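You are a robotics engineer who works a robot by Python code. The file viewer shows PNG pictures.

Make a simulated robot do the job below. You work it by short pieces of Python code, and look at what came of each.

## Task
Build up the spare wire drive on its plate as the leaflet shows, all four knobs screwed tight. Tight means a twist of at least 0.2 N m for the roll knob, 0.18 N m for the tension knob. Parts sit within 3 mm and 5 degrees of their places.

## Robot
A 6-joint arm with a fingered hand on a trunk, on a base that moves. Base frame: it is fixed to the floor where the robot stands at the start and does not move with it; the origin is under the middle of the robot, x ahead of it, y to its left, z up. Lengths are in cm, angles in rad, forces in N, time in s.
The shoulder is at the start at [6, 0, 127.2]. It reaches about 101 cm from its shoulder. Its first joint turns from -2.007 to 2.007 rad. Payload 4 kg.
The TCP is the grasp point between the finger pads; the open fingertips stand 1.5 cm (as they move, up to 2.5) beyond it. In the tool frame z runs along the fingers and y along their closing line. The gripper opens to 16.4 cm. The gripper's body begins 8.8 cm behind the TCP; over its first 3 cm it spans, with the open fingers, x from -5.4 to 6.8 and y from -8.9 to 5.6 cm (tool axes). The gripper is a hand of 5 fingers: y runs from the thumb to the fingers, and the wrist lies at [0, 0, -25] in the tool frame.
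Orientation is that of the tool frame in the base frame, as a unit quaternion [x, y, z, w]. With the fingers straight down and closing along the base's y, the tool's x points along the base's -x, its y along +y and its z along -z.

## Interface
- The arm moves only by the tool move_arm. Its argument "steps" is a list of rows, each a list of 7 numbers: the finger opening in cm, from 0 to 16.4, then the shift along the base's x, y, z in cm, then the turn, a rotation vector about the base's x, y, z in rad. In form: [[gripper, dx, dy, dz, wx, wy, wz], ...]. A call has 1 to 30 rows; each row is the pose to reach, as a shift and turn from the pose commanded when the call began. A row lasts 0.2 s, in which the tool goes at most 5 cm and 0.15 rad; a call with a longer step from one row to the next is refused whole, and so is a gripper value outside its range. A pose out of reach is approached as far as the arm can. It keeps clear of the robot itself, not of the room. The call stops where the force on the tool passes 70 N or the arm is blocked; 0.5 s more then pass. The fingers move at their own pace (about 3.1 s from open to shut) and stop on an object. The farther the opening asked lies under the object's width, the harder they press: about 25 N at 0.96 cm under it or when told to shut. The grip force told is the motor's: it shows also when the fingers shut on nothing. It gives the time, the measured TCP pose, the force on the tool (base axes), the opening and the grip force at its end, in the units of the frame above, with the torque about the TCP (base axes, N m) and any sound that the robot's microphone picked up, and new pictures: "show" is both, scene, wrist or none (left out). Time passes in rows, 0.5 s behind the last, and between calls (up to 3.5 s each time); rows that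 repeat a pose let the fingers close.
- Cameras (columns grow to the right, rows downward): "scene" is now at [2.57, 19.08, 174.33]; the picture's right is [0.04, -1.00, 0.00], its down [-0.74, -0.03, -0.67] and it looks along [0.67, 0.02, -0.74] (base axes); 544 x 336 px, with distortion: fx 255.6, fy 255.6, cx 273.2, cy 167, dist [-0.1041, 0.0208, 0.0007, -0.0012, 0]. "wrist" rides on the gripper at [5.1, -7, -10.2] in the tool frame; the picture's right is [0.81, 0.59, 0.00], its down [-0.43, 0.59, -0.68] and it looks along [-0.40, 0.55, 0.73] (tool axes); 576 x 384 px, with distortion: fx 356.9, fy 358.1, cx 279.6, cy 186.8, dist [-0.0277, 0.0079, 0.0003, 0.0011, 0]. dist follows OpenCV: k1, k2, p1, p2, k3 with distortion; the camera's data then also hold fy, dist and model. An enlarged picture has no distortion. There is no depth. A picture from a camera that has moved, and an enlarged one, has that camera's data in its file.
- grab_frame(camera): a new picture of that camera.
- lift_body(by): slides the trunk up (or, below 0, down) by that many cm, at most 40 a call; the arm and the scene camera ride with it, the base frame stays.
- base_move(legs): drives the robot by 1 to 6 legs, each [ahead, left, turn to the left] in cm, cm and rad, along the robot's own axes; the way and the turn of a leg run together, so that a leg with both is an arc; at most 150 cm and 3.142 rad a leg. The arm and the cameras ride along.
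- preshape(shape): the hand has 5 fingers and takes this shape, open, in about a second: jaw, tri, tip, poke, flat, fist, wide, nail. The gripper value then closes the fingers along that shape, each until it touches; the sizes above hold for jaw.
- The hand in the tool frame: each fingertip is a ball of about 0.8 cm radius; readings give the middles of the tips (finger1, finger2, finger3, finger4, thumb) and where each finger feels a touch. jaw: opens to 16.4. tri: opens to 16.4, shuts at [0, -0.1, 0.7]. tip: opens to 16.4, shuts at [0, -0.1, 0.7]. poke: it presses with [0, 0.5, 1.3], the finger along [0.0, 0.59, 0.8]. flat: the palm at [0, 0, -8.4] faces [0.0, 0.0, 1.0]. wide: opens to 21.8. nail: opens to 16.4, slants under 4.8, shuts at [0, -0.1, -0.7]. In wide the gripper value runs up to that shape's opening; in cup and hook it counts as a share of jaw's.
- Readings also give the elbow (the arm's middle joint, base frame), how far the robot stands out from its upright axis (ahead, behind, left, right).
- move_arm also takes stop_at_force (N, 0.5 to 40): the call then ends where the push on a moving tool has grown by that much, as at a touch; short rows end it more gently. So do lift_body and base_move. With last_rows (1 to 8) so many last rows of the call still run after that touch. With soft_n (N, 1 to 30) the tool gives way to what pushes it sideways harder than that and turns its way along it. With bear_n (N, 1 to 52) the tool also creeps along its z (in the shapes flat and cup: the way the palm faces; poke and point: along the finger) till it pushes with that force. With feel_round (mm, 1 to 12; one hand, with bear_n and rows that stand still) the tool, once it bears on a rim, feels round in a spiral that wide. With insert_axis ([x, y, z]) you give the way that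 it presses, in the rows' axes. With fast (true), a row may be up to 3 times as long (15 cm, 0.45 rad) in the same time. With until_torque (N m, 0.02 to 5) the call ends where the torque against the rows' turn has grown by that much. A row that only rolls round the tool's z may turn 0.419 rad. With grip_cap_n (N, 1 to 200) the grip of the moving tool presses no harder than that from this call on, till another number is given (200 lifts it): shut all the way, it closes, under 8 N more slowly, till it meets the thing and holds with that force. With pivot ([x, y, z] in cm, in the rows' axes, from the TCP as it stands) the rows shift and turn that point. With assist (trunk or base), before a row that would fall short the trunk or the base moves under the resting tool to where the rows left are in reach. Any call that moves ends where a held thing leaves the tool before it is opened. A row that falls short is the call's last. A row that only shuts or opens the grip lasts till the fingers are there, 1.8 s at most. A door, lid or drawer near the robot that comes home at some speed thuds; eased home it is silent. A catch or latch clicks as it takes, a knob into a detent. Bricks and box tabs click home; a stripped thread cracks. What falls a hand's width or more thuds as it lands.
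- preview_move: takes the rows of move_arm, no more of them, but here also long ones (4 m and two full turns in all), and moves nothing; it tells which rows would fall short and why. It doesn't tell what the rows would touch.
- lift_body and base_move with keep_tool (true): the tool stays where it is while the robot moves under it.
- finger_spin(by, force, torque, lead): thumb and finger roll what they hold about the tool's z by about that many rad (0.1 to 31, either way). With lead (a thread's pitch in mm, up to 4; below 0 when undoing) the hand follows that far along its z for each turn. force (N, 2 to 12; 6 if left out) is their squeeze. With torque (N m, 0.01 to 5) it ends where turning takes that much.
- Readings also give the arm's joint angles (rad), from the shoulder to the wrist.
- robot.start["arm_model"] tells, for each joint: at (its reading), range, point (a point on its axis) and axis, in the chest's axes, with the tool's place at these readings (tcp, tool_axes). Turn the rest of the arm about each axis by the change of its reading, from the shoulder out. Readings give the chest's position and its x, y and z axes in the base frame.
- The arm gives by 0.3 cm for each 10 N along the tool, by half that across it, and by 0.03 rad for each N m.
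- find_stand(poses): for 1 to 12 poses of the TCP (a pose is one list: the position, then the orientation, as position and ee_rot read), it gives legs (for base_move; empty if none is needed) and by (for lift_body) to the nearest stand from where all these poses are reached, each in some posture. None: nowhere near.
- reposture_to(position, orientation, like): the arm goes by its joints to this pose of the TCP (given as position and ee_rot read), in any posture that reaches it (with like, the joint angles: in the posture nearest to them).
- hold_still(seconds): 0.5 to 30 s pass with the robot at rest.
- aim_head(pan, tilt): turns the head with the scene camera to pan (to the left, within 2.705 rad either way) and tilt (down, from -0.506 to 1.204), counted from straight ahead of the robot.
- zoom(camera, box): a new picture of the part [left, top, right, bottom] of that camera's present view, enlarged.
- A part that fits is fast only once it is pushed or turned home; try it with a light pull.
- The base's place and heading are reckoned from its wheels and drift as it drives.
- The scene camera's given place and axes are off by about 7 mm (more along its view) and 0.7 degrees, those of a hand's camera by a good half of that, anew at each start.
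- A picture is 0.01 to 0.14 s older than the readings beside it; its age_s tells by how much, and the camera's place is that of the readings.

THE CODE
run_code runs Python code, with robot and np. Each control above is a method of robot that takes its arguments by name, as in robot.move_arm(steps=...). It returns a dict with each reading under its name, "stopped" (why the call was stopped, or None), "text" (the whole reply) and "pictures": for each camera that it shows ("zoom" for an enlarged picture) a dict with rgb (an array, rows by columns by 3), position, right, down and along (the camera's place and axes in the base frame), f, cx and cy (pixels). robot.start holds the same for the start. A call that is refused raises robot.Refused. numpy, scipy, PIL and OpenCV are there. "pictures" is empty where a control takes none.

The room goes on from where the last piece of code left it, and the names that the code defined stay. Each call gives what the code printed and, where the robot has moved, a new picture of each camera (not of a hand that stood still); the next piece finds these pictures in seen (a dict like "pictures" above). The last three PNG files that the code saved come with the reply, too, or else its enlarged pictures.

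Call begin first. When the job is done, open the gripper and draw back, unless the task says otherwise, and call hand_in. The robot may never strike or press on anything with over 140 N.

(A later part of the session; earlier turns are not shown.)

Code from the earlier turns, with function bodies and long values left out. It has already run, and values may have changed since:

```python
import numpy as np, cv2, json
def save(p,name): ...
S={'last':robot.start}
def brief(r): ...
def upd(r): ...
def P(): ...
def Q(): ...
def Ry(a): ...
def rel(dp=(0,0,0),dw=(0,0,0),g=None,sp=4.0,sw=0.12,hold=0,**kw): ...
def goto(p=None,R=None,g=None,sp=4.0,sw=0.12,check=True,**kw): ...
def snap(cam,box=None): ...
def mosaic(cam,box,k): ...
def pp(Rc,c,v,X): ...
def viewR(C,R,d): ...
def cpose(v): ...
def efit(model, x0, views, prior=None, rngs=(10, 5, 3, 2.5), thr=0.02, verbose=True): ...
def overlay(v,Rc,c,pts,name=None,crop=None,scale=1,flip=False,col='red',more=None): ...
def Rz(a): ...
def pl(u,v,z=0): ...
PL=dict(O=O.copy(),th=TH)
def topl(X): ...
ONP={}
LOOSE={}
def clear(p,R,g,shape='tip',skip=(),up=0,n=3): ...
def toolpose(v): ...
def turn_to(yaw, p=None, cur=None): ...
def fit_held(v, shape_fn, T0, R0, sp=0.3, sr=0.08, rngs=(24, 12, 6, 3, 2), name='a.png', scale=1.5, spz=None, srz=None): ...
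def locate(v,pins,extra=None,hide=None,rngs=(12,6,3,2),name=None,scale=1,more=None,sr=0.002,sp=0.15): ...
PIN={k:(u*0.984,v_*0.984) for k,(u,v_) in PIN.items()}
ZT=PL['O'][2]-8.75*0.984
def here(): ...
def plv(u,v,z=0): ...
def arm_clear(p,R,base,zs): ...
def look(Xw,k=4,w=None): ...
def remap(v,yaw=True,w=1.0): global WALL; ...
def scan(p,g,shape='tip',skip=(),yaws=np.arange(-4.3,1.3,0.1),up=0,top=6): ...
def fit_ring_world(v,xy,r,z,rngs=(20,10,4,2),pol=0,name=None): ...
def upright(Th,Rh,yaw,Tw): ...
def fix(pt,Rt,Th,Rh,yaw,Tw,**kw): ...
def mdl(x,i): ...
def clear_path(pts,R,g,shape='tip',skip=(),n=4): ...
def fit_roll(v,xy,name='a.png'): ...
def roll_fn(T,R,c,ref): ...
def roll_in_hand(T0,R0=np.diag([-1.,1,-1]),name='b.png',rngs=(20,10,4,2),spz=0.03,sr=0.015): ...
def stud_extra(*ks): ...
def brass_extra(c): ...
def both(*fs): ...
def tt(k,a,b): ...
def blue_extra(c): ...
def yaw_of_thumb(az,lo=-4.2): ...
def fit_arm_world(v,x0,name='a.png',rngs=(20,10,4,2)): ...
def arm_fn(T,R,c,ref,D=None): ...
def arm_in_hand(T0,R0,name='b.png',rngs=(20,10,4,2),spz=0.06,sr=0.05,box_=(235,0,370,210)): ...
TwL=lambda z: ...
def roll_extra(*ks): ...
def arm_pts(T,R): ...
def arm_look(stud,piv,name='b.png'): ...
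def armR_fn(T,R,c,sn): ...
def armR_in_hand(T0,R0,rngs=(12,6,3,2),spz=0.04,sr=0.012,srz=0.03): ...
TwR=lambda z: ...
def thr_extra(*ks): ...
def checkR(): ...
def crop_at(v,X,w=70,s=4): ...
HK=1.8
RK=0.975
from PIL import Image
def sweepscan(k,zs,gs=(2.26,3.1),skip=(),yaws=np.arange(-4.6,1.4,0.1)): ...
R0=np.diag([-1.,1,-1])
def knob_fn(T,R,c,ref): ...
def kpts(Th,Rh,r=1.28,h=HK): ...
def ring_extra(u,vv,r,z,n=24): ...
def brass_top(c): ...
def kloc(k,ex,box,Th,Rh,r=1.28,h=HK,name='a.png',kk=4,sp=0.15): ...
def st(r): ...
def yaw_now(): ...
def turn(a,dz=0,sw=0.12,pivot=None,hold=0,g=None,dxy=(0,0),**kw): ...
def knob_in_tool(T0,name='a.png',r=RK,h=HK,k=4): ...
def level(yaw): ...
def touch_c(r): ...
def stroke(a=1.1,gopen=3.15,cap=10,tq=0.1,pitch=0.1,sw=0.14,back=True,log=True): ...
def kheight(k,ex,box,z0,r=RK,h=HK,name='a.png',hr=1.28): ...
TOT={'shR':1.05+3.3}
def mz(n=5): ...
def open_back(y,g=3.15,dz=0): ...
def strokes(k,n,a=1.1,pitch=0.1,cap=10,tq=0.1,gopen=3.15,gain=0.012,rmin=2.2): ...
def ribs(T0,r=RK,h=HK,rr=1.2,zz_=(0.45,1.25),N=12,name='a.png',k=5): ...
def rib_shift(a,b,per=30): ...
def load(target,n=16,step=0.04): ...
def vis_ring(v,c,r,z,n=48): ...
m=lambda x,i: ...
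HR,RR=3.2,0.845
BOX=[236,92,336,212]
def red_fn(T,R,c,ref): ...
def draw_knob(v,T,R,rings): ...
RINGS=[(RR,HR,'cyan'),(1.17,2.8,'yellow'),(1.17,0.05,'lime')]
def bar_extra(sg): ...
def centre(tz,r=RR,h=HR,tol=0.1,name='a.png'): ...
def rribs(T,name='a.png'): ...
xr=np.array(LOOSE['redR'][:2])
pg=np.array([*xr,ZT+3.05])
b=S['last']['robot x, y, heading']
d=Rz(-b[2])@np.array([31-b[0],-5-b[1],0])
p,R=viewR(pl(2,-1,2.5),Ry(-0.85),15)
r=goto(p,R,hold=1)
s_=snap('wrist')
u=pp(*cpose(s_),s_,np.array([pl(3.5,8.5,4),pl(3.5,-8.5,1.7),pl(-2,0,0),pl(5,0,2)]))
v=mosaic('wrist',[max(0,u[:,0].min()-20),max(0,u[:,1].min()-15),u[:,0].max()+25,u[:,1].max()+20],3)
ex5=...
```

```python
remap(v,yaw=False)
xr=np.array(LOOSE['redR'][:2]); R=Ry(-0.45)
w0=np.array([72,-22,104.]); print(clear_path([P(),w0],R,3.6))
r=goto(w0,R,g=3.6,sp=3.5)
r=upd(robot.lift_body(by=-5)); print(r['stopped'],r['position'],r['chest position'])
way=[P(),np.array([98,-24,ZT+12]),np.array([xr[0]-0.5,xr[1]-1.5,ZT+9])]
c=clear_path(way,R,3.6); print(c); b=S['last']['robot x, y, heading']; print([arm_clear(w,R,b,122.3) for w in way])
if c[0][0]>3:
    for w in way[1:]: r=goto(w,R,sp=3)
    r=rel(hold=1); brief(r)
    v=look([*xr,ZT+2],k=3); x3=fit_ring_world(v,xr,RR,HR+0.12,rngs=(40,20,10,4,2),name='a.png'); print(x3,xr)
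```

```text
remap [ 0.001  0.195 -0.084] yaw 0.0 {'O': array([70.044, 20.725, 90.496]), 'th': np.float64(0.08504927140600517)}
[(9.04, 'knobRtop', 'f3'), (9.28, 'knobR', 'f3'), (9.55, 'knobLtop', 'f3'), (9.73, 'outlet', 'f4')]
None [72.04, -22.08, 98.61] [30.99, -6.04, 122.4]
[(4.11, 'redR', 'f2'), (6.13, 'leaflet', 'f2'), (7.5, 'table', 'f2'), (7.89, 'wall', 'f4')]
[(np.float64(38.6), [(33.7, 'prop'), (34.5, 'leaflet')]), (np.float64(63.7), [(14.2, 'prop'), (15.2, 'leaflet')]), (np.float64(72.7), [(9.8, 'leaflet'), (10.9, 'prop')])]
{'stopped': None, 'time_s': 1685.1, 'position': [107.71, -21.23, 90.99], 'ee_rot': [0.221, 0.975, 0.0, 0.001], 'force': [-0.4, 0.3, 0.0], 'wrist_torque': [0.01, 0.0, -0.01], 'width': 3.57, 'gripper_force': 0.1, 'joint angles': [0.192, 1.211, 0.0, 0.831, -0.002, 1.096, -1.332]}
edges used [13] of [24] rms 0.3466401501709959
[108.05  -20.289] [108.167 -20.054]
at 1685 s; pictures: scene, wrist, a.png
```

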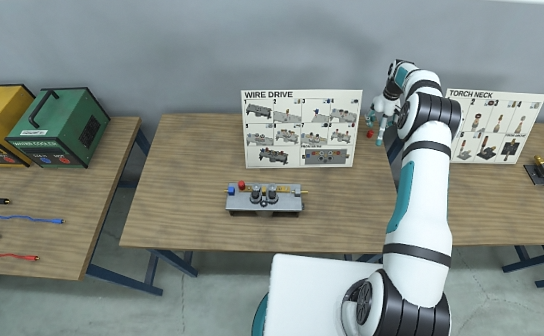

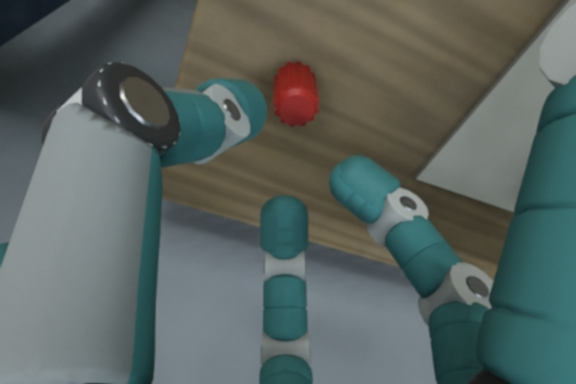

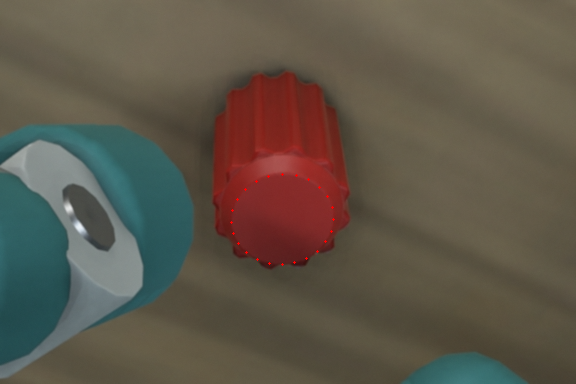

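```python
r=goto(np.array([*x3,ZT+5.6]),R,sp=1.5,hold=1)
v=look([*x3,ZT+2.6],k=4); x3=fit_ring_world(v,x3,RR,HR+0.12,rngs=(24,10,4,2),name='a.png'); pt,Rt=toolpose(v); q,_=here(); print(x3,x3-pt[:2],q[2]-ZT)
r=rel([*(x3-pt[:2]),ZT+3.15-q[2]],sp=0.8,hold=1,stop_at_force=4); brief(r)
Tk=centre(3.0,name='b.png'); Tk=knob_in_tool([0,0,3.0],r=RR,h=HR,name='b.png')
```

```text
edges used [13] of [22] rms 0.2866039575969011
[108.111 -20.277] [ 0.033 -0.075] 5.323171341215129
{'stopped': None, 'time_s': 1687.7, 'position': [107.98, -20.43, 85.12], 'ee_rot': [0.226, 0.974, -0.001, 0.002], 'force': [-0.7, -0.7, 0.4], 'wrist_torque': [0.0, -0.01, -0.01], 'width': 3.57, 'gripper_force': 0.0, 'joint angles': [0.18, 1.337, 0.0, 0.749, -0.002, 1.052, -1.311]}
edges used [29] of [48] rms 0.37382641589343746 knob in tool [ 0.046 -0.015  2.914] plate [ 34.265 -44.227  -8.29 ]
edges used [28] of [48] rms 0.3401807815310401 knob in tool [0.042 0.001 2.927] plate [ 34.277 -44.215  -8.304]
at 1688 s; pictures: scene, wrist, a.png, b.png
```

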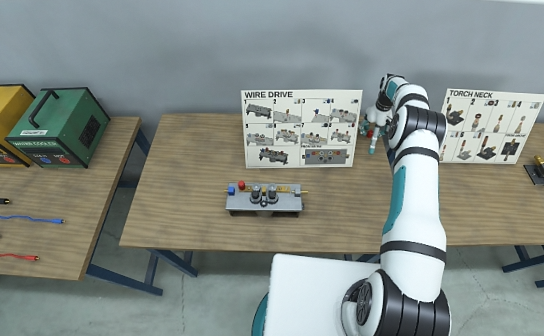

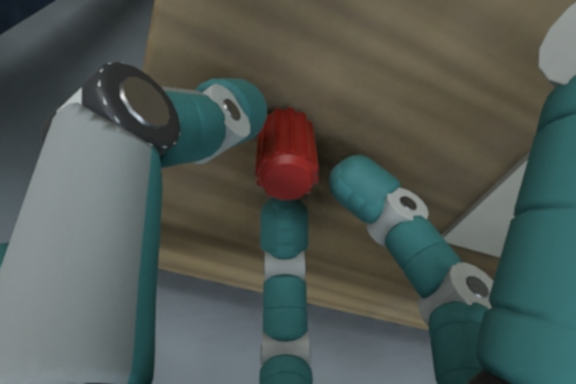

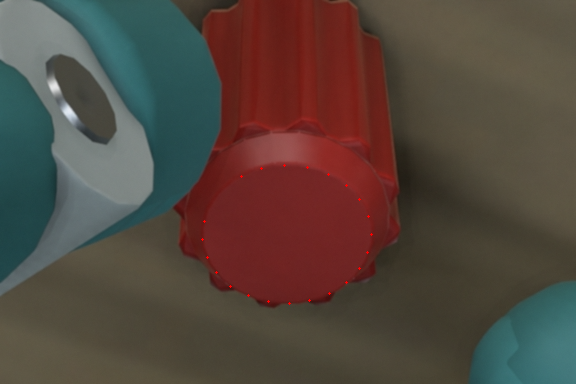

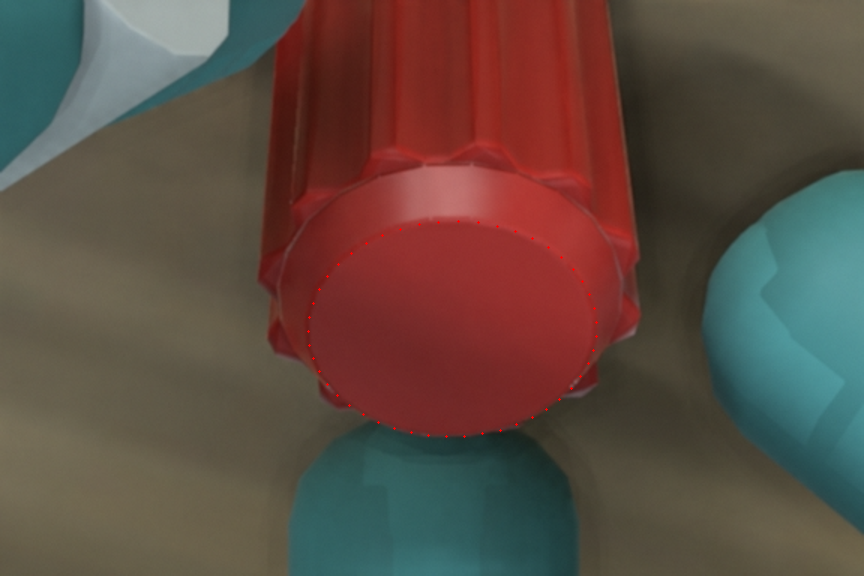

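```python
r=rel(g=0,hold=5,grip_cap_n=12); st(r); print(r['touch'],r['fingertips'])
r=upd(robot.move_arm(steps=[[0,0,0,0,0,0,0]]*5,bear_n=2.5)); st(r); zg=here()[0][2]-ZT; print(zg)
va=mosaic('wrist',BOX,5)
Tb,Rb=fit_held(va,red_fn,np.array([0,0,2.9]),R0,sp=0.3,spz=0.1,sr=0.01,srz=0.001,rngs=(14,6,3,2),name=None); print(Tb, Rb[:,2], 'top',Tb+Rb[:,2]*HR)
r=rel([0,0,1.5],sp=0.75); r=rel([-0.5,-1.2,6],sp=1.5,hold=1); st(r); print(r['touch'])
vb=mosaic('wrist',BOX,5)
Th,Rh=fit_held(vb,red_fn,Tb,R0,sp=0.3,spz=0.1,sr=0.1,srz=0.001,rngs=(14,6,3,2),name=None); print(Th, Rh[:,2], 'top',Th+Rh[:,2]*HR)
Image.fromarray(np.hstack([draw_knob(va,Tb,Rb,RINGS),draw_knob(vb,Tb,Rb,RINGS)])).save('a.png')
```

```text
{'mean force': [0.08, -0.05, 0.06], 'force': [0.1, 1.1, 0.4], 'wrist_torque': [0.0, 0.0, 0.0], 'width': 1.81, 'gripper_force': 8.3} tcp [ 34.301 -44.249  -5.386] t 1689.9
[None, [0.64, 0.98, 0.67], [-0.57, 0.99, 0.58], None, [-0.11, -1.02, 0.58]] [[9.85, -3.23, 0.15], [1.11, 1.37, 0.73], [-1.04, 1.39, 0.64], [-9.39, -3.06, 0.27], [-0.04, -1.6, 0.57]]
{'mean force': [-0.02, -0.01, 1.9], 'force': [0.8, -0.2, 2.9], 'wrist_torque': [0.01, -0.02, 0.0], 'width': 1.95, 'gripper_force': 12.7} tcp [ 34.422 -44.249  -5.606] t 1691.1
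3.03621566822288
edges used [23] of [48] rms 0.3842500407560008
held dx [-0.064  0.095 -0.131 -0.004 -0.008  0.   ] sd [0.024 0.038 0.028 0.007 0.007 0.001]
[-0.064  0.095  2.769] [ 0.008 -0.004 -1.   ] top [-0.037  0.082 -0.431]
{'force': [-0.8, 0.2, 0.5], 'wrist_torque': [0.02, 0.01, 0.0], 'width': 1.94, 'gripper_force': 12.0} tcp [ 33.826 -45.352   1.794] t 1693.7
[None, [0.6, 1.01, 0.56], [-0.76, 0.95, 0.61], None, [-0.09, -1.03, 0.57]]
edges used [31] of [48] rms 0.2894199337594899
held dx [ 0.083 -0.071 -0.06  -0.008  0.008 -0.   ] sd [0.026 0.03  0.024 0.005 0.007 0.001]
[0.019 0.023 2.708] [-0.008 -0.008 -1.   ] top [-0.005 -0.003 -0.491]
at 1694 s; pictures: scene, wrist, a.png
```

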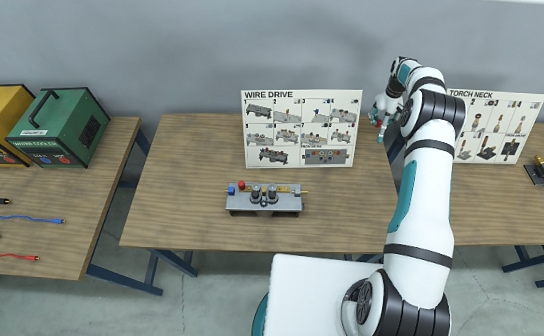

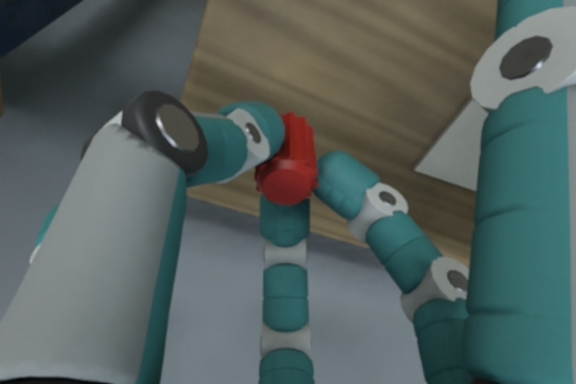

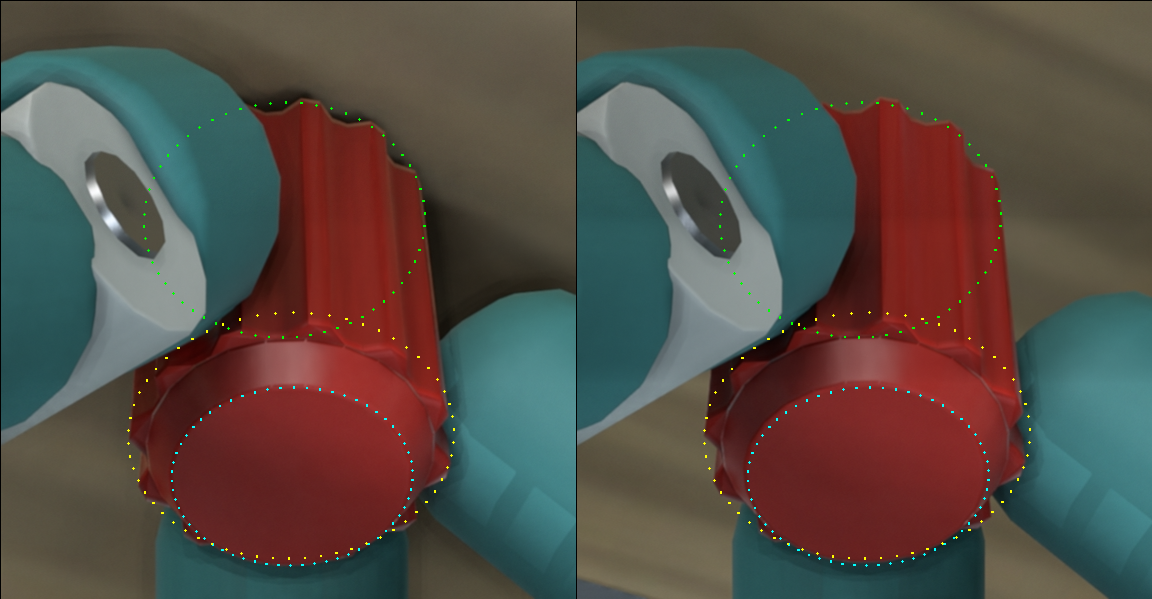

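```python
LOOSE.pop('redR')
Th=np.array([-0.04,0.06,2.77]); Rh=R0.copy()
for w in [np.array([98,-24,ZT+12]),np.array([72,-20,98.])]: r=goto(w,R,sp=3.5)
r=upd(robot.lift_body(by=5)); print(r['stopped'],r['position'])
r=turn_to(1.45,np.array([72,-2,103.])); brief(r)
p,Rn=upright(Th,Rh,1.45,pl(*PIN['sR'],4.5))
c=clear_path([P(),p+[0,0,4],p],Rn,2.0); print(c)
if c[0][0]>2:
    r=goto(p+[0,0,4],Rn,sp=3); r=goto(p,Rn,sp=1.5,hold=1); brief(r); print(r['touch'])
    v=look(pl(3,-6,2.5),k=2); save(v,'a.png')
```

```text
None [71.69, -20.05, 103.35]
{'stopped': None, 'time_s': 1701.9, 'position': [72.01, -1.81, 103.03], 'ee_rot': [-0.664, 0.748, 0.0, -0.002], 'force': [0.3, 0.4, 0.0], 'wrist_torque': [-0.01, 0.01, 0.03], 'width': 1.87, 'gripper_force': 12.2, 'joint angles': [-0.138, 0.218, 0.0, 2.391, 0.0, 0.532, -2.904]}
[(3.28, 'knobRtop', 'f3'), (3.42, 'knobR', 'f3'), (3.59, 'outlet', 'f2'), (4.09, 'tube', 'f2')]
{'stopped': None, 'time_s': 1704.4, 'position': [74.19, 13.63, 97.45], 'ee_rot': [-0.664, 0.748, 0.001, 0.004], 'force': [0.8, -0.5, -0.2], 'wrist_torque': [0.03, 0.0, -0.02], 'width': 1.91, 'gripper_force': 11.7, 'joint angles': [-0.501, 0.483, 0.0, 2.183, 0.012, 0.464, -2.55]}
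[None, [0.61, 1.04, 0.66], [-0.73, 0.98, 0.66], None, [-0.11, -1.11, 0.59]]
at 1704 s; pictures: scene, wrist, a.png
```

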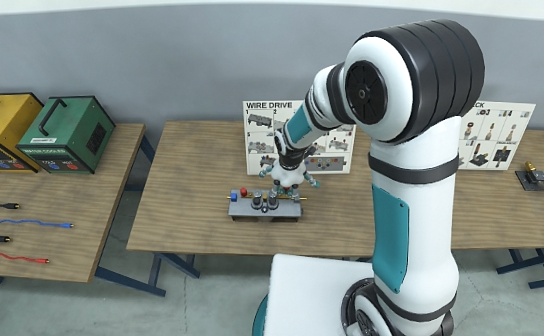

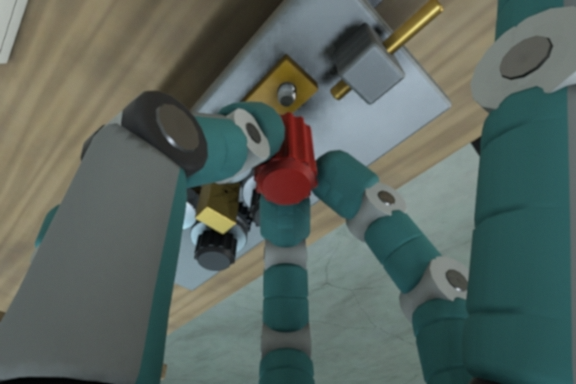

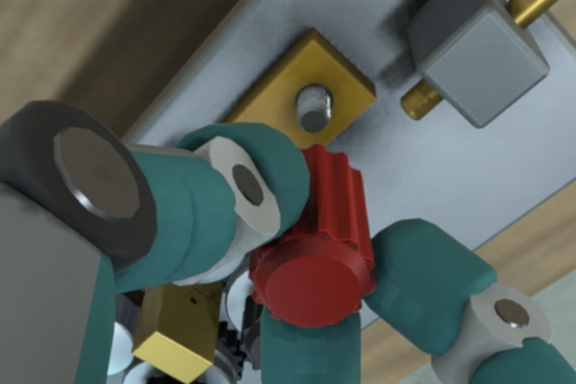

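```python
ex6=both(thr_extra('sR'),ring_extra(0,2.706,RK,2.015+HK,36),brass_top)
pt,Rt,v,qk=kloc('sR',ex6,[180,10,420,280],Th,Rh,r=1.18,h=HR,sp=0.2)
Rc,c=v['cp']
def rect(u0,u1,v0,v1,z,n=7):
    R=Rz(PL['th']); out=[]
    for t in np.linspace(0.15,0.85,n):
        out+=[(pl(u0+(u1-u0)*t,v0,z),R@[1,0,0],R@[0,-1,0],0),(pl(u0+(u1-u0)*t,v1,z),R@[1,0,0],R@[0,1,0],0),(pl(u0,v0+(v1-v0)*t,z),R@[0,1,0],R@[-1,0,0],0),(pl(u1,v0+(v1-v0)*t,z),R@[0,1,0],R@[1,0,0],0)]
    return out
overlay(v,Rc,c,rect(0.88,2.88,-11.9,-10.1,2.6)+rect(2.35,4.55,-8.5,-5,0.8),'b.png',scale=1)
```

```text
edges used [31] of [79] rms 0.4925367481017888
locate dx [-0.077  0.02   0.097  0.001 -0.     0.004] sd [0.013 0.009 0.025 0.002 0.002 0.001]
part at (plate axes) [ 3.402 -7.268  4.358] off [-0.047  0.146] rot [ 0.002 -0.011  1.373]
  readings [ 3.477 -7.295  4.261] [ 3.496 -7.349  4.184]
at 1704 s; pictures: a.png, b.png
```

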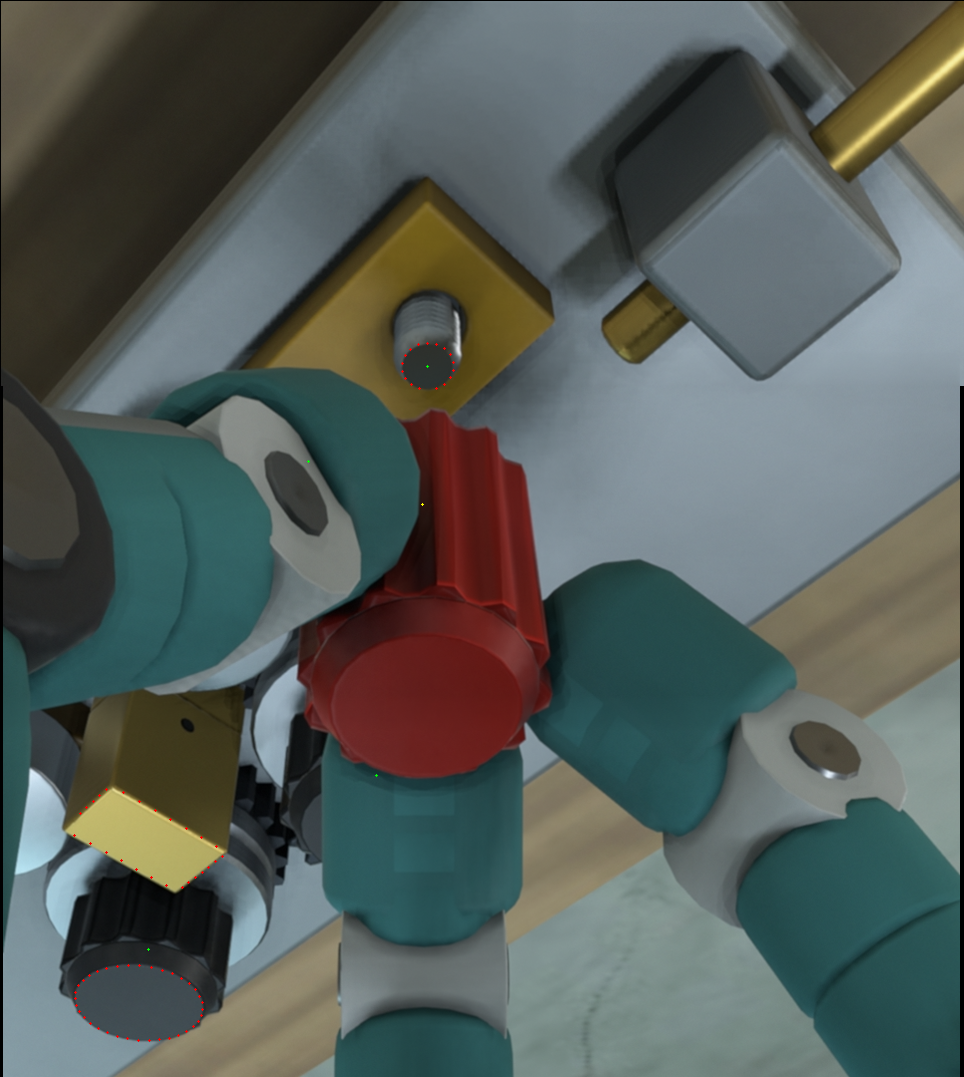

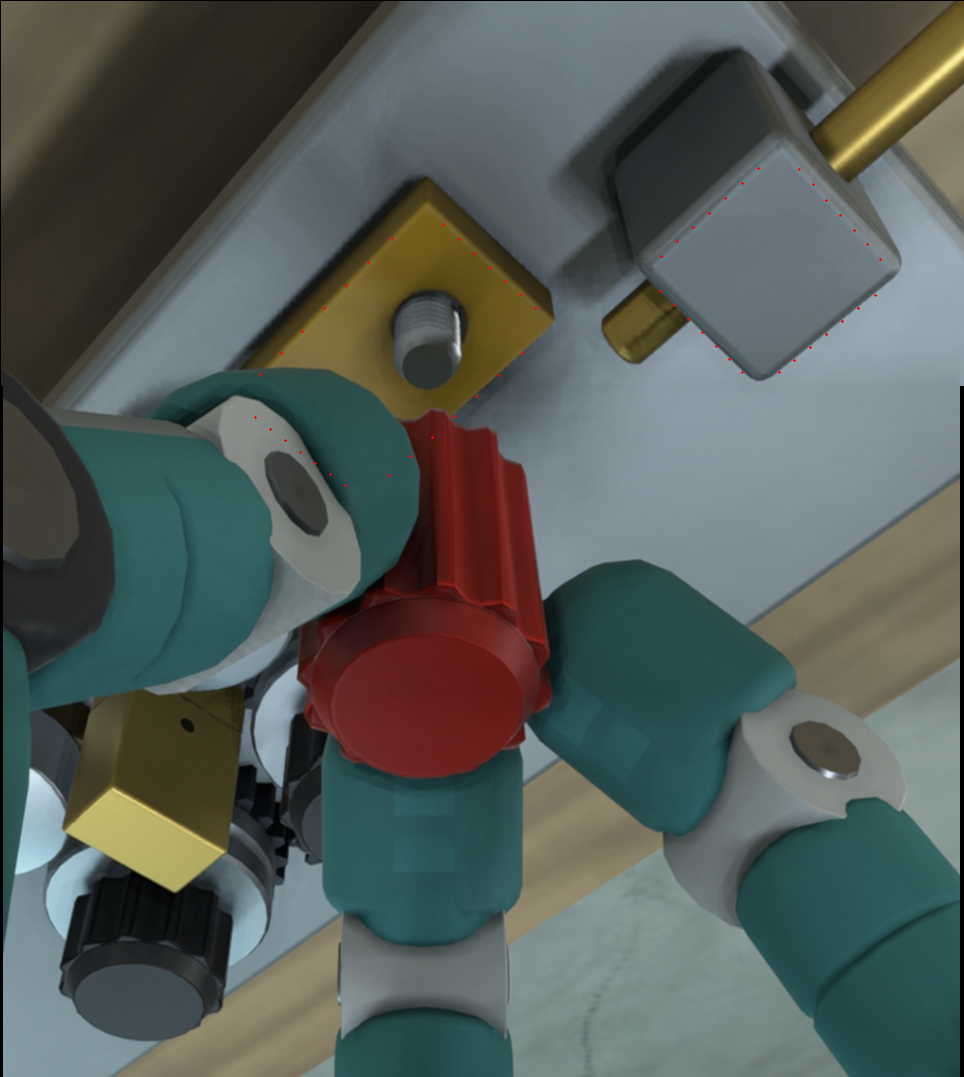

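```python
def line(a,b,o,n=8):
    R=Rz(PL['th']); a=np.array(a,float); b=np.array(b,float); t=(b-a)/np.linalg.norm(b-a)
    return [(pl(*(a+(b-a)*s)),R@t,R@np.array(o,float),0) for s in np.linspace(0,1,n)]
def sil(x): return line([x[0],-11.6,2.55],[x[0],-10.4,2.55],[-1,0,0])+line([1.1,x[1],2.55],[2.0,x[1],2.55],[0,1,0])+line([x[2],-8.3,0.78],[x[2],-7.2,0.78],[-1,0,0])+line([2.6,x[3],0.02],[4.3,x[3],0.02],[0,-1,0])
xs,sd=efit(lambda x,i:(Rc,c,sil(x)),[0.92,-10.1,2.37,-8.5],[v],rngs=(8,4,2)); print(xs,sd); overlay(v,Rc,c,sil(xs),'b.png',scale=1)
ex7=both(lambda c:sil(xs),ring_extra(0,2.706,RK,2.015+HK,36),brass_top)
r=fix(pt,Rt,Th,Rh,1.45,pl(*PIN['sR'],2.3),sp=0.8,hold=2); st(r)
pt,Rt,v,qk=kloc('sR',ex7,[180,10,440,310],Th,Rh,r=1.18,h=HR)
```

```text
edges used [31] of [32] rms 0.22172660699828523
[  0.884 -10.096   2.375  -8.556] [0.003 0.003 0.004 0.004]
{'mean force': [0.43, -0.03, -0.12], 'force': [-0.1, 0.5, -0.1], 'wrist_torque': [0.0, 0.03, -0.02], 'width': 1.91, 'gripper_force': 12.1} tcp [ 3.642 -7.391  5.084] t 1705.6
edges used [51] of [88] rms 0.49063835449165677
locate dx [-0.136 -0.016 -0.012  0.002 -0.     0.005] sd [0.012 0.004 0.015 0.001 0.002 0.001]
part at (plate axes) [ 3.547 -7.383  2.406] off [0.098 0.032] rot [-0.003 -0.002  1.364]
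  readings [ 3.684 -7.378  2.419] [ 3.6   -7.342  2.314]
at 1706 s; pictures: scene, wrist, b.png, a.png
```

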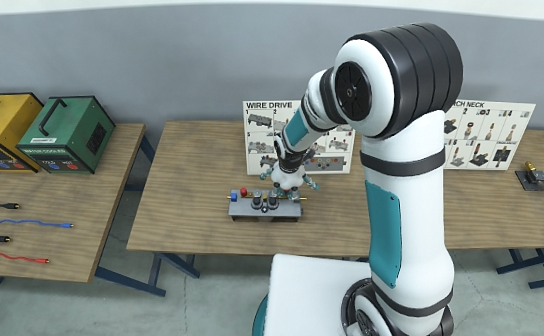

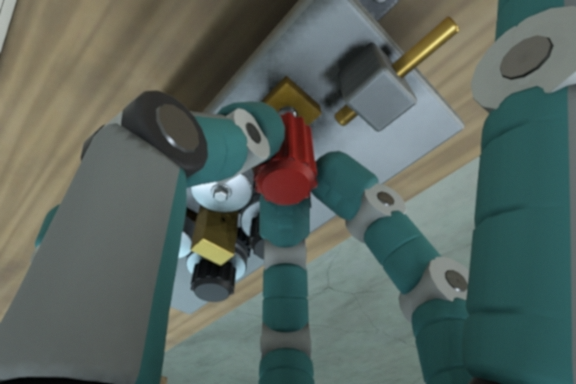

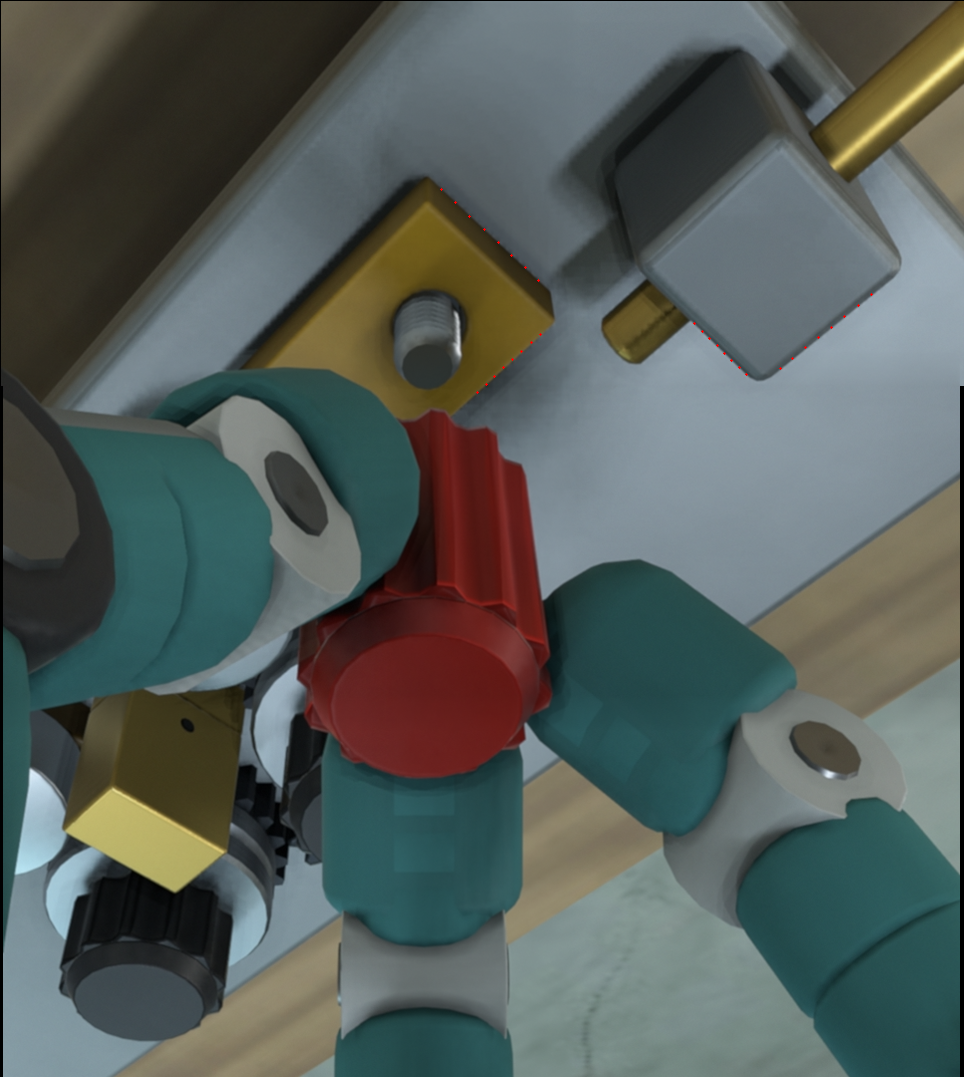

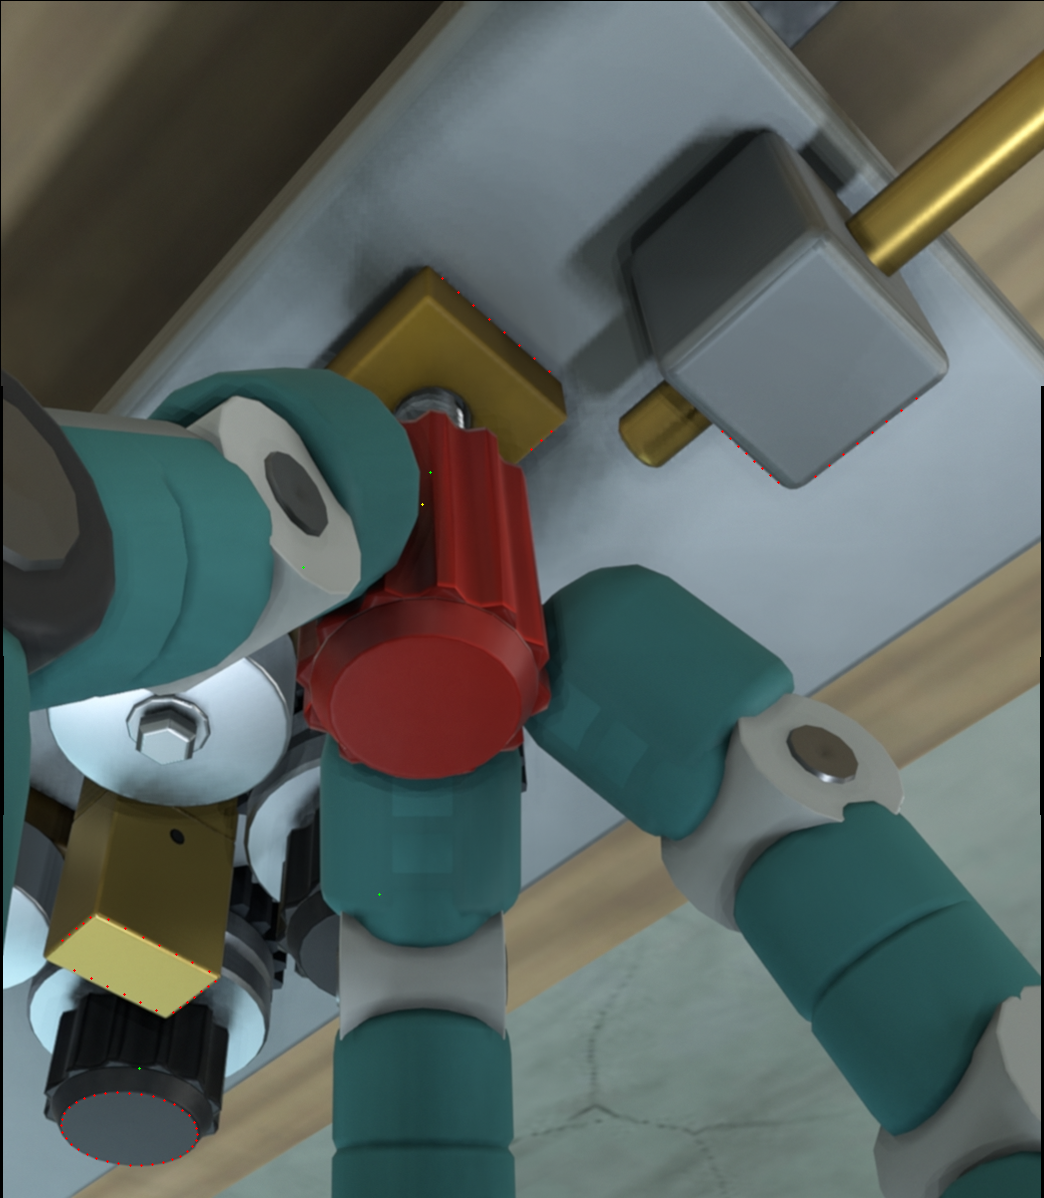

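```python
r=rel(plv(-0.09,-0.03,-0.4),sp=0.2,hold=2); st(r)
pt,Rt,v,qk=kloc('sR',ex7,[180,10,440,320],Th,Rh,r=1.18,h=HR,name=None)
d=np.array(PIN['sR'])-qk[:2]
if np.linalg.norm(d)>0.06:
    r=rel(plv(*(d*0.8),-0.03),hold=2); pt,Rt,v,qk=kloc('sR',ex7,[180,10,440,320],Th,Rh,r=1.18,h=HR,name=None)
r=rel([0,0,-0.8],sp=0.06,stop_at_force=1.6); st(r)
r=upd(robot.hold_still(seconds=0.6)); st(r)
pt,Rt,v,qk=kloc('sR',ex7,[180,10,440,320],Th,Rh,r=1.18,h=HR,name=None)
vb=mosaic('wrist',BOX,5); Image.fromarray(np.hstack([draw_knob(va,Tb,Rb,RINGS),draw_knob(vb,Tb,Rb,RINGS)])).save('a.png')
```

```text
{'mean force': [-0.35, -0.33, -0.27], 'force': [-0.1, 0.1, -0.1], 'wrist_torque': [-0.01, -0.02, 0.03], 'width': 1.91, 'gripper_force': 12.1} tcp [ 3.689 -7.656  4.544] t 1706.7
edges used [55] of [83] rms 0.4637101283825886
locate dx [-0.053  0.017  0.018  0.001 -0.     0.004] sd [0.012 0.003 0.017 0.001 0.002 0.001]
part at (plate axes) [ 3.502 -7.509  1.903] off [ 0.053 -0.095] rot [-0.    -0.002  1.362]
  readings [ 3.553 -7.531  1.885] [ 3.644 -7.602  1.774]
edges used [53] of [81] rms 0.44609138139552823
locate dx [-0.06   0.115  0.083  0.002 -0.001  0.004] sd [0.012 0.003 0.016 0.001 0.002 0.001]
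part at (plate axes) [ 3.469 -7.397  1.918] off [0.02  0.017] rot [-0.002 -0.001  1.364]
  readings [ 3.519 -7.517  1.835] [ 3.506 -7.464  1.864]
STOPPED stopped in row 7: the force on the tool changed by as much as was asked; the commanded pose now lies on the row's line, as far along as the tool got
{'stopped': "stopped in row 7: the force on the tool changed by as much as was asked; the commanded pose now lies on the row's line, as far along as the tool got", 'force': [0.2, -0.2, -1.9], 'wrist_torque': [0.0, -0.03, -0.01], 'width': 1.88, 'gripper_force': 12.0} tcp [ 3.556 -7.574  4.284] t 1709.2
{'mean force': [1.3, 0.24, -1.94], 'force': [0.3, -0.6, -0.5], 'wrist_torque': [0.0, -0.01, 0.03], 'width': 1.92, 'gripper_force': 12.5} tcp [ 3.652 -7.502  4.424] t 1709.8
edges used [49] of [82] rms 0.42473793962094564
locate dx [-0.145  0.041  0.04   0.001 -0.001  0.005] sd [0.012 0.003 0.014 0.001 0.002 0.001]
part at (plate axes) [ 3.404 -7.464  1.692] off [-0.045 -0.05 ] rot [-0.001 -0.002  1.363]
  readings [ 3.545 -7.517  1.652] [ 3.607 -7.451  1.654]
at 1710 s; pictures: scene, wrist, a.png
```

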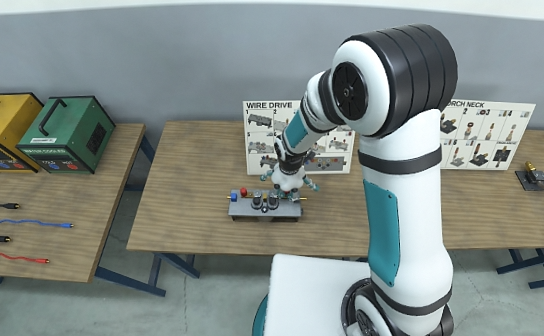

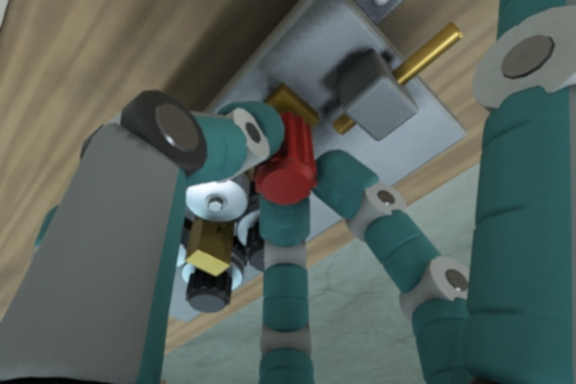

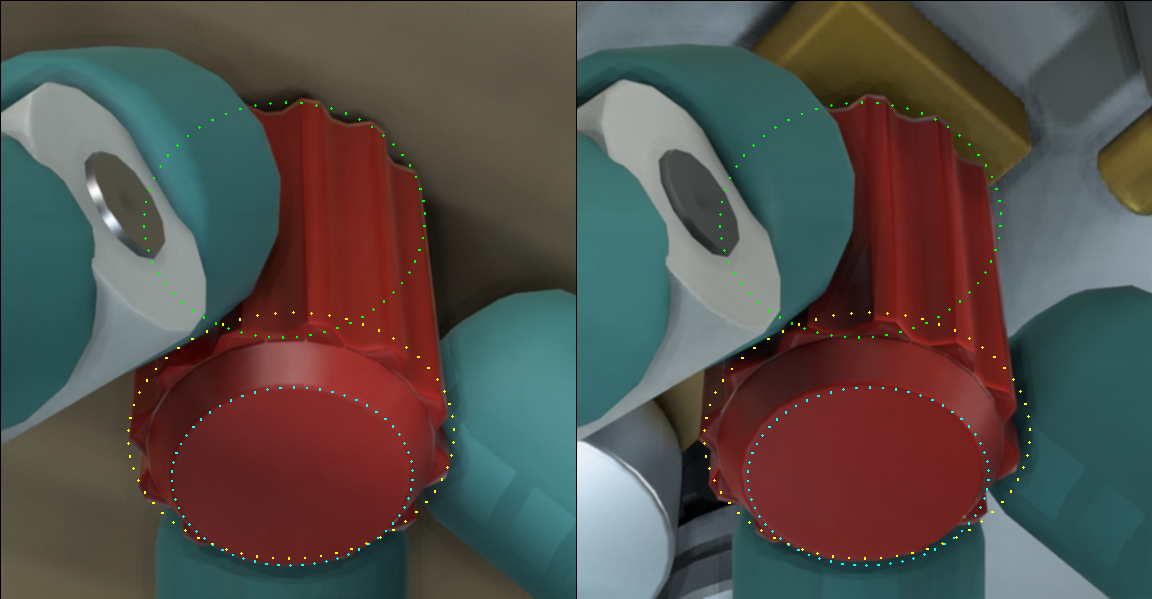

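```python
r=rel([0.04,0.02,-0.05],hold=2); st(r)
r=upd(robot.move_arm(steps=[[0,0,0,0,0,0,0]]*6,bear_n=2.5)); st(r)
pt,Rt,v,qk=kloc('sR',ex7,[180,10,440,320],Th,Rh,r=1.18,h=HR,name=None)
if qk[2]<1.58:
    r=turn(-1.12,dz=-0.025,sw=0.08,pivot=Q().apply([-0.03,0.03,0.6]),until_torque=0.1,hold=3); st(r); print(yaw_now(), r['touch'])
    if not r['stopped']:
        r=rel(g=3.1,hold=2); st(r); print(r['fingertips'],r.get('touch'))
        vb=mosaic('wrist',BOX,5); Image.fromarray(np.hstack([draw_knob(va,Tb,Rb,RINGS),draw_knob(vb,Tb,Rb,RINGS)])).save('a.png')
        T2_,R2_=fit_held(vb,red_fn,Th,R0,sp=0.3,spz=0.1,sr=0.1,srz=0.001,rngs=(24,14,6,3,2),name=None); print(T2_,Q().apply(R2_[:,2]),topl(P()+Q().apply(T2_)))
```

```text
{'mean force': [0.35, -0.31, -0.43], 'force': [-0.6, 0.1, 0.7], 'wrist_torque': [-0.03, 0.04, -0.02], 'width': 1.88, 'gripper_force': 11.7} tcp [ 3.528 -7.542  4.354] t 1710.9
{'mean force': [-0.34, -0.15, 2.16], 'force': [-0.1, -0.3, 2.8], 'wrist_torque': [-0.03, 0.0, 0.02], 'width': 1.83, 'gripper_force': 11.5} tcp [ 3.547 -7.564  4.314] t 1712.6
edges used [51] of [82] rms 0.49050399096681785
locate dx [-0.088  0.048 -0.024  0.002 -0.     0.006] sd [0.013 0.003 0.018 0.001 0.002 0.001]
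part at (plate axes) [ 3.435 -7.431  1.518] off [-0.014 -0.017] rot [-0.001 -0.004  1.362]
  readings [ 3.519 -7.487  1.543] [ 3.505 -7.507  1.544]
{'mean force': [-1.41, -1.84, 3.86], 'force': [-1.1, -0.8, 2.8], 'wrist_torque': [-0.04, 0.01, 0.01], 'width': 1.82, 'gripper_force': 12.0} tcp [ 3.536 -7.573  4.204] t 1716.6
0.3273562948668136 [None, [0.66, 0.89, 0.52], [-0.52, 0.89, 0.62], None, [-0.09, -1.04, 0.57]]
{'mean force': [-0.08, -0.21, 0.68], 'force': [-0.1, -0.1, 0.1], 'wrist_torque': [-0.02, -0.01, 0.01], 'width': 3.06, 'gripper_force': 0.0} tcp [ 3.545 -7.583  4.204] t 1718.6
[[11.16, -3.66, -1.0], [1.42, 1.86, 0.64], [-1.38, 1.85, 0.59], [-11.2, -3.57, -1.0], [-0.02, -2.22, 0.69]] None
edges used [27] of [48] rms 0.3172010859312003
held dx [-0.011 -0.032 -0.01   0.004 -0.008 -0.   ] sd [0.031 0.038 0.03  0.006 0.006 0.001]
[-0.051  0.028  2.76 ] [-0.004  0.006  1.   ] [ 3.572 -7.556  1.444]
at 1719 s; pictures: scene, wrist, a.png
```

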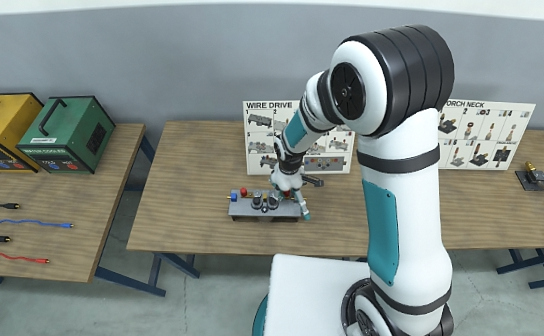

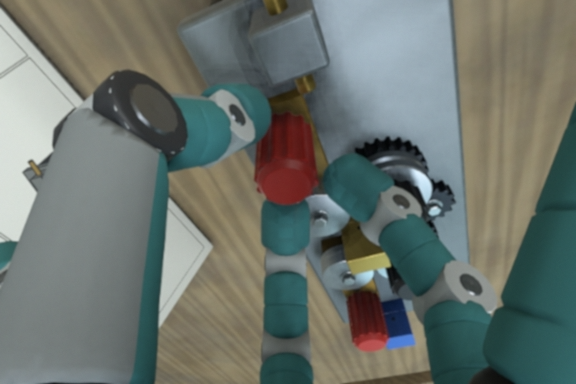

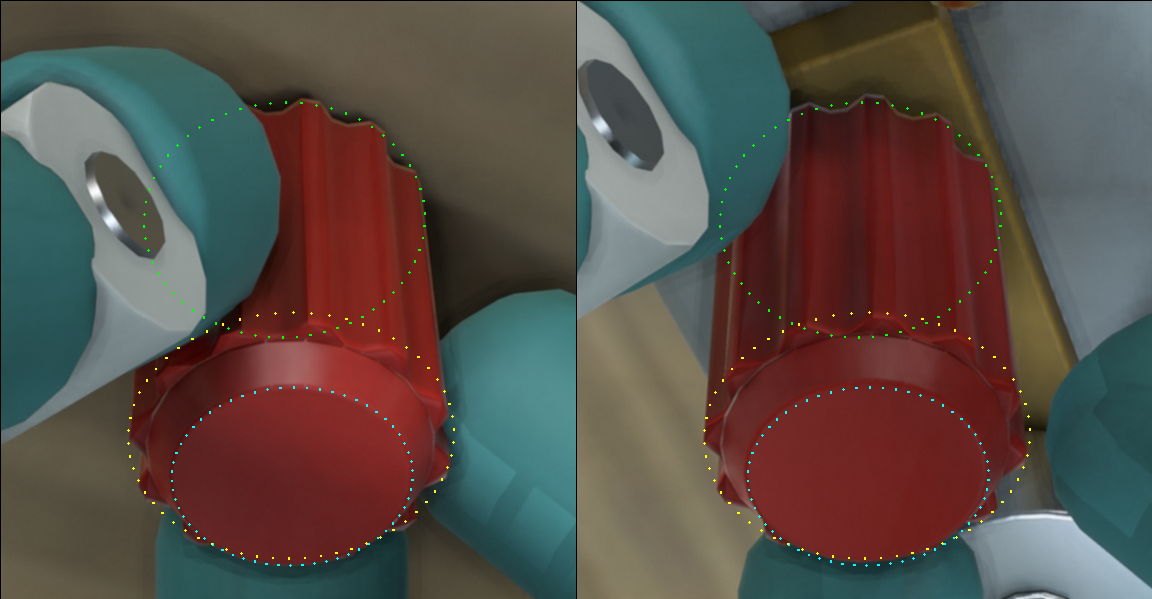

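```python
y=yaw_now(); r=rel(Q().apply([-0.03,0.03,-0.35]),level(y),hold=1)
r=turn(1.12,sw=0.14,hold=1); st(r); print(yaw_now(),r.get('touch'))
Tk=centre(3.12); TOT['sR']=1.12
zk,tc=kheight('sR',ex7,[180,10,440,320],1.45,r=RR,h=HR,hr=1.18,name='a.png')
r=strokes('sR',10,a=1.12,gopen=3.05,pitch=0.125,rmin=2.1); print(TOT,r and r['stopped'],yaw_now())
if r is None: Tk=centre(3.12,name=None); zk,tc=kheight('sR',ex7,[180,10,440,320],zk-0.22,r=RR,h=HR,hr=1.18,name='b.png')
```

```text
{'force': [-0.4, -0.3, -0.7], 'wrist_torque': [0.01, 0.03, 0.01], 'width': 3.06, 'gripper_force': 0.1} tcp [ 3.413 -7.482  4.484] t 1721.3
1.4463079696154748 None
edges used [31] of [48] rms 0.3677236183045878 knob in tool [ 0.049 -0.022  3.075] plate [ 3.411 -7.537  1.408]
edges used [52] of [87] rms 0.35596078003548093 | edges used [32] of [48] rms 0.40729137511392416 | knob bottom z 1.462 [ 0.009 -0.004] tcp [ 3.478 -7.397  4.603]
t 1724.9 turned 1.12 F1 [0.54, -0.02, 0.37] F2 [0.01, 0.71, 0.14] Mz 0.0 w 1.76 tcp [ 3.5   -7.64   4.504]   
t 1731.8 turned 1.12 F1 [0.4, -0.08, -0.11] F2 [0.79, -0.6, -0.18] Mz 0.03 w 1.92 tcp [ 3.45  -7.515  4.504]   
t 1738.7 turned 1.12 F1 [0.16, -0.17, 0.28] F2 [-2.04, 0.6, -0.24] Mz 0.02 w 1.94 tcp [ 3.522 -7.501  4.334]   
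t 1745.7 turned 1.12 F1 [0.06, -0.33, 0.14] F2 [1.1, -1.32, 0.38] Mz -0.01 w 1.92 tcp [ 3.474 -7.467  4.264]   
t 1752.9 turned 1.12 F1 [-0.4, -0.16, 0.21] F2 [-0.12, -2.22, 0.33] Mz 0.0 w 1.92 tcp [ 3.514 -7.36   4.364]   
t 1760.1 turned 1.12 F1 [0.07, -0.37, 0.25] F2 [0.97, -0.16, -0.26] Mz 0.01 w 1.92 tcp [ 3.524 -7.592  4.314]   
t 1767.4 turned 1.12 F1 [0.5, -0.21, 0.19] F2 [0.56, -1.69, -0.1] Mz 0.01 w 1.72 tcp [ 3.315 -7.574  4.334]   
t 1774.8 turned 1.12 F1 [-0.24, -0.13, 0.35] F2 [-0.64, -2.72, 0.01] Mz 0.04 w 1.89 tcp [ 3.436 -7.444  4.354]   
t 1782.3 turned 1.12 F1 [0.27, -0.42, 0.29] F2 [-0.82, 1.3, -0.27] Mz 0.03 w 1.96 tcp [ 3.5   -7.399  4.244]   
t 1789.4 turned 1.12 F1 [-0.34, 0.05, 0.34] F2 [-0.49, 1.53, 0.32] Mz 0.04 w 1.92 tcp [ 3.371 -7.498  4.374]   
{'shR': 25.250000000000007, 'shL': 26.18999999999999, 'sL': 26.230000000000008, 'sR': 12.320000000000004} None 1.4476602776905418
edges used [30] of [48] rms 0.34194696756773035 knob in tool [-0.143 -0.007  3.003] plate [ 3.475 -7.514  1.171]
edges used [48] of [89] rms 0.39457704471722616 | edges used [30] of [48] rms 0.4928564947825531 | knob bottom z 1.253 [-0.003 -0.013] tcp [ 3.576 -7.498  4.41 ]
at 1793 s; pictures: scene, wrist, a.png, b.png
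```

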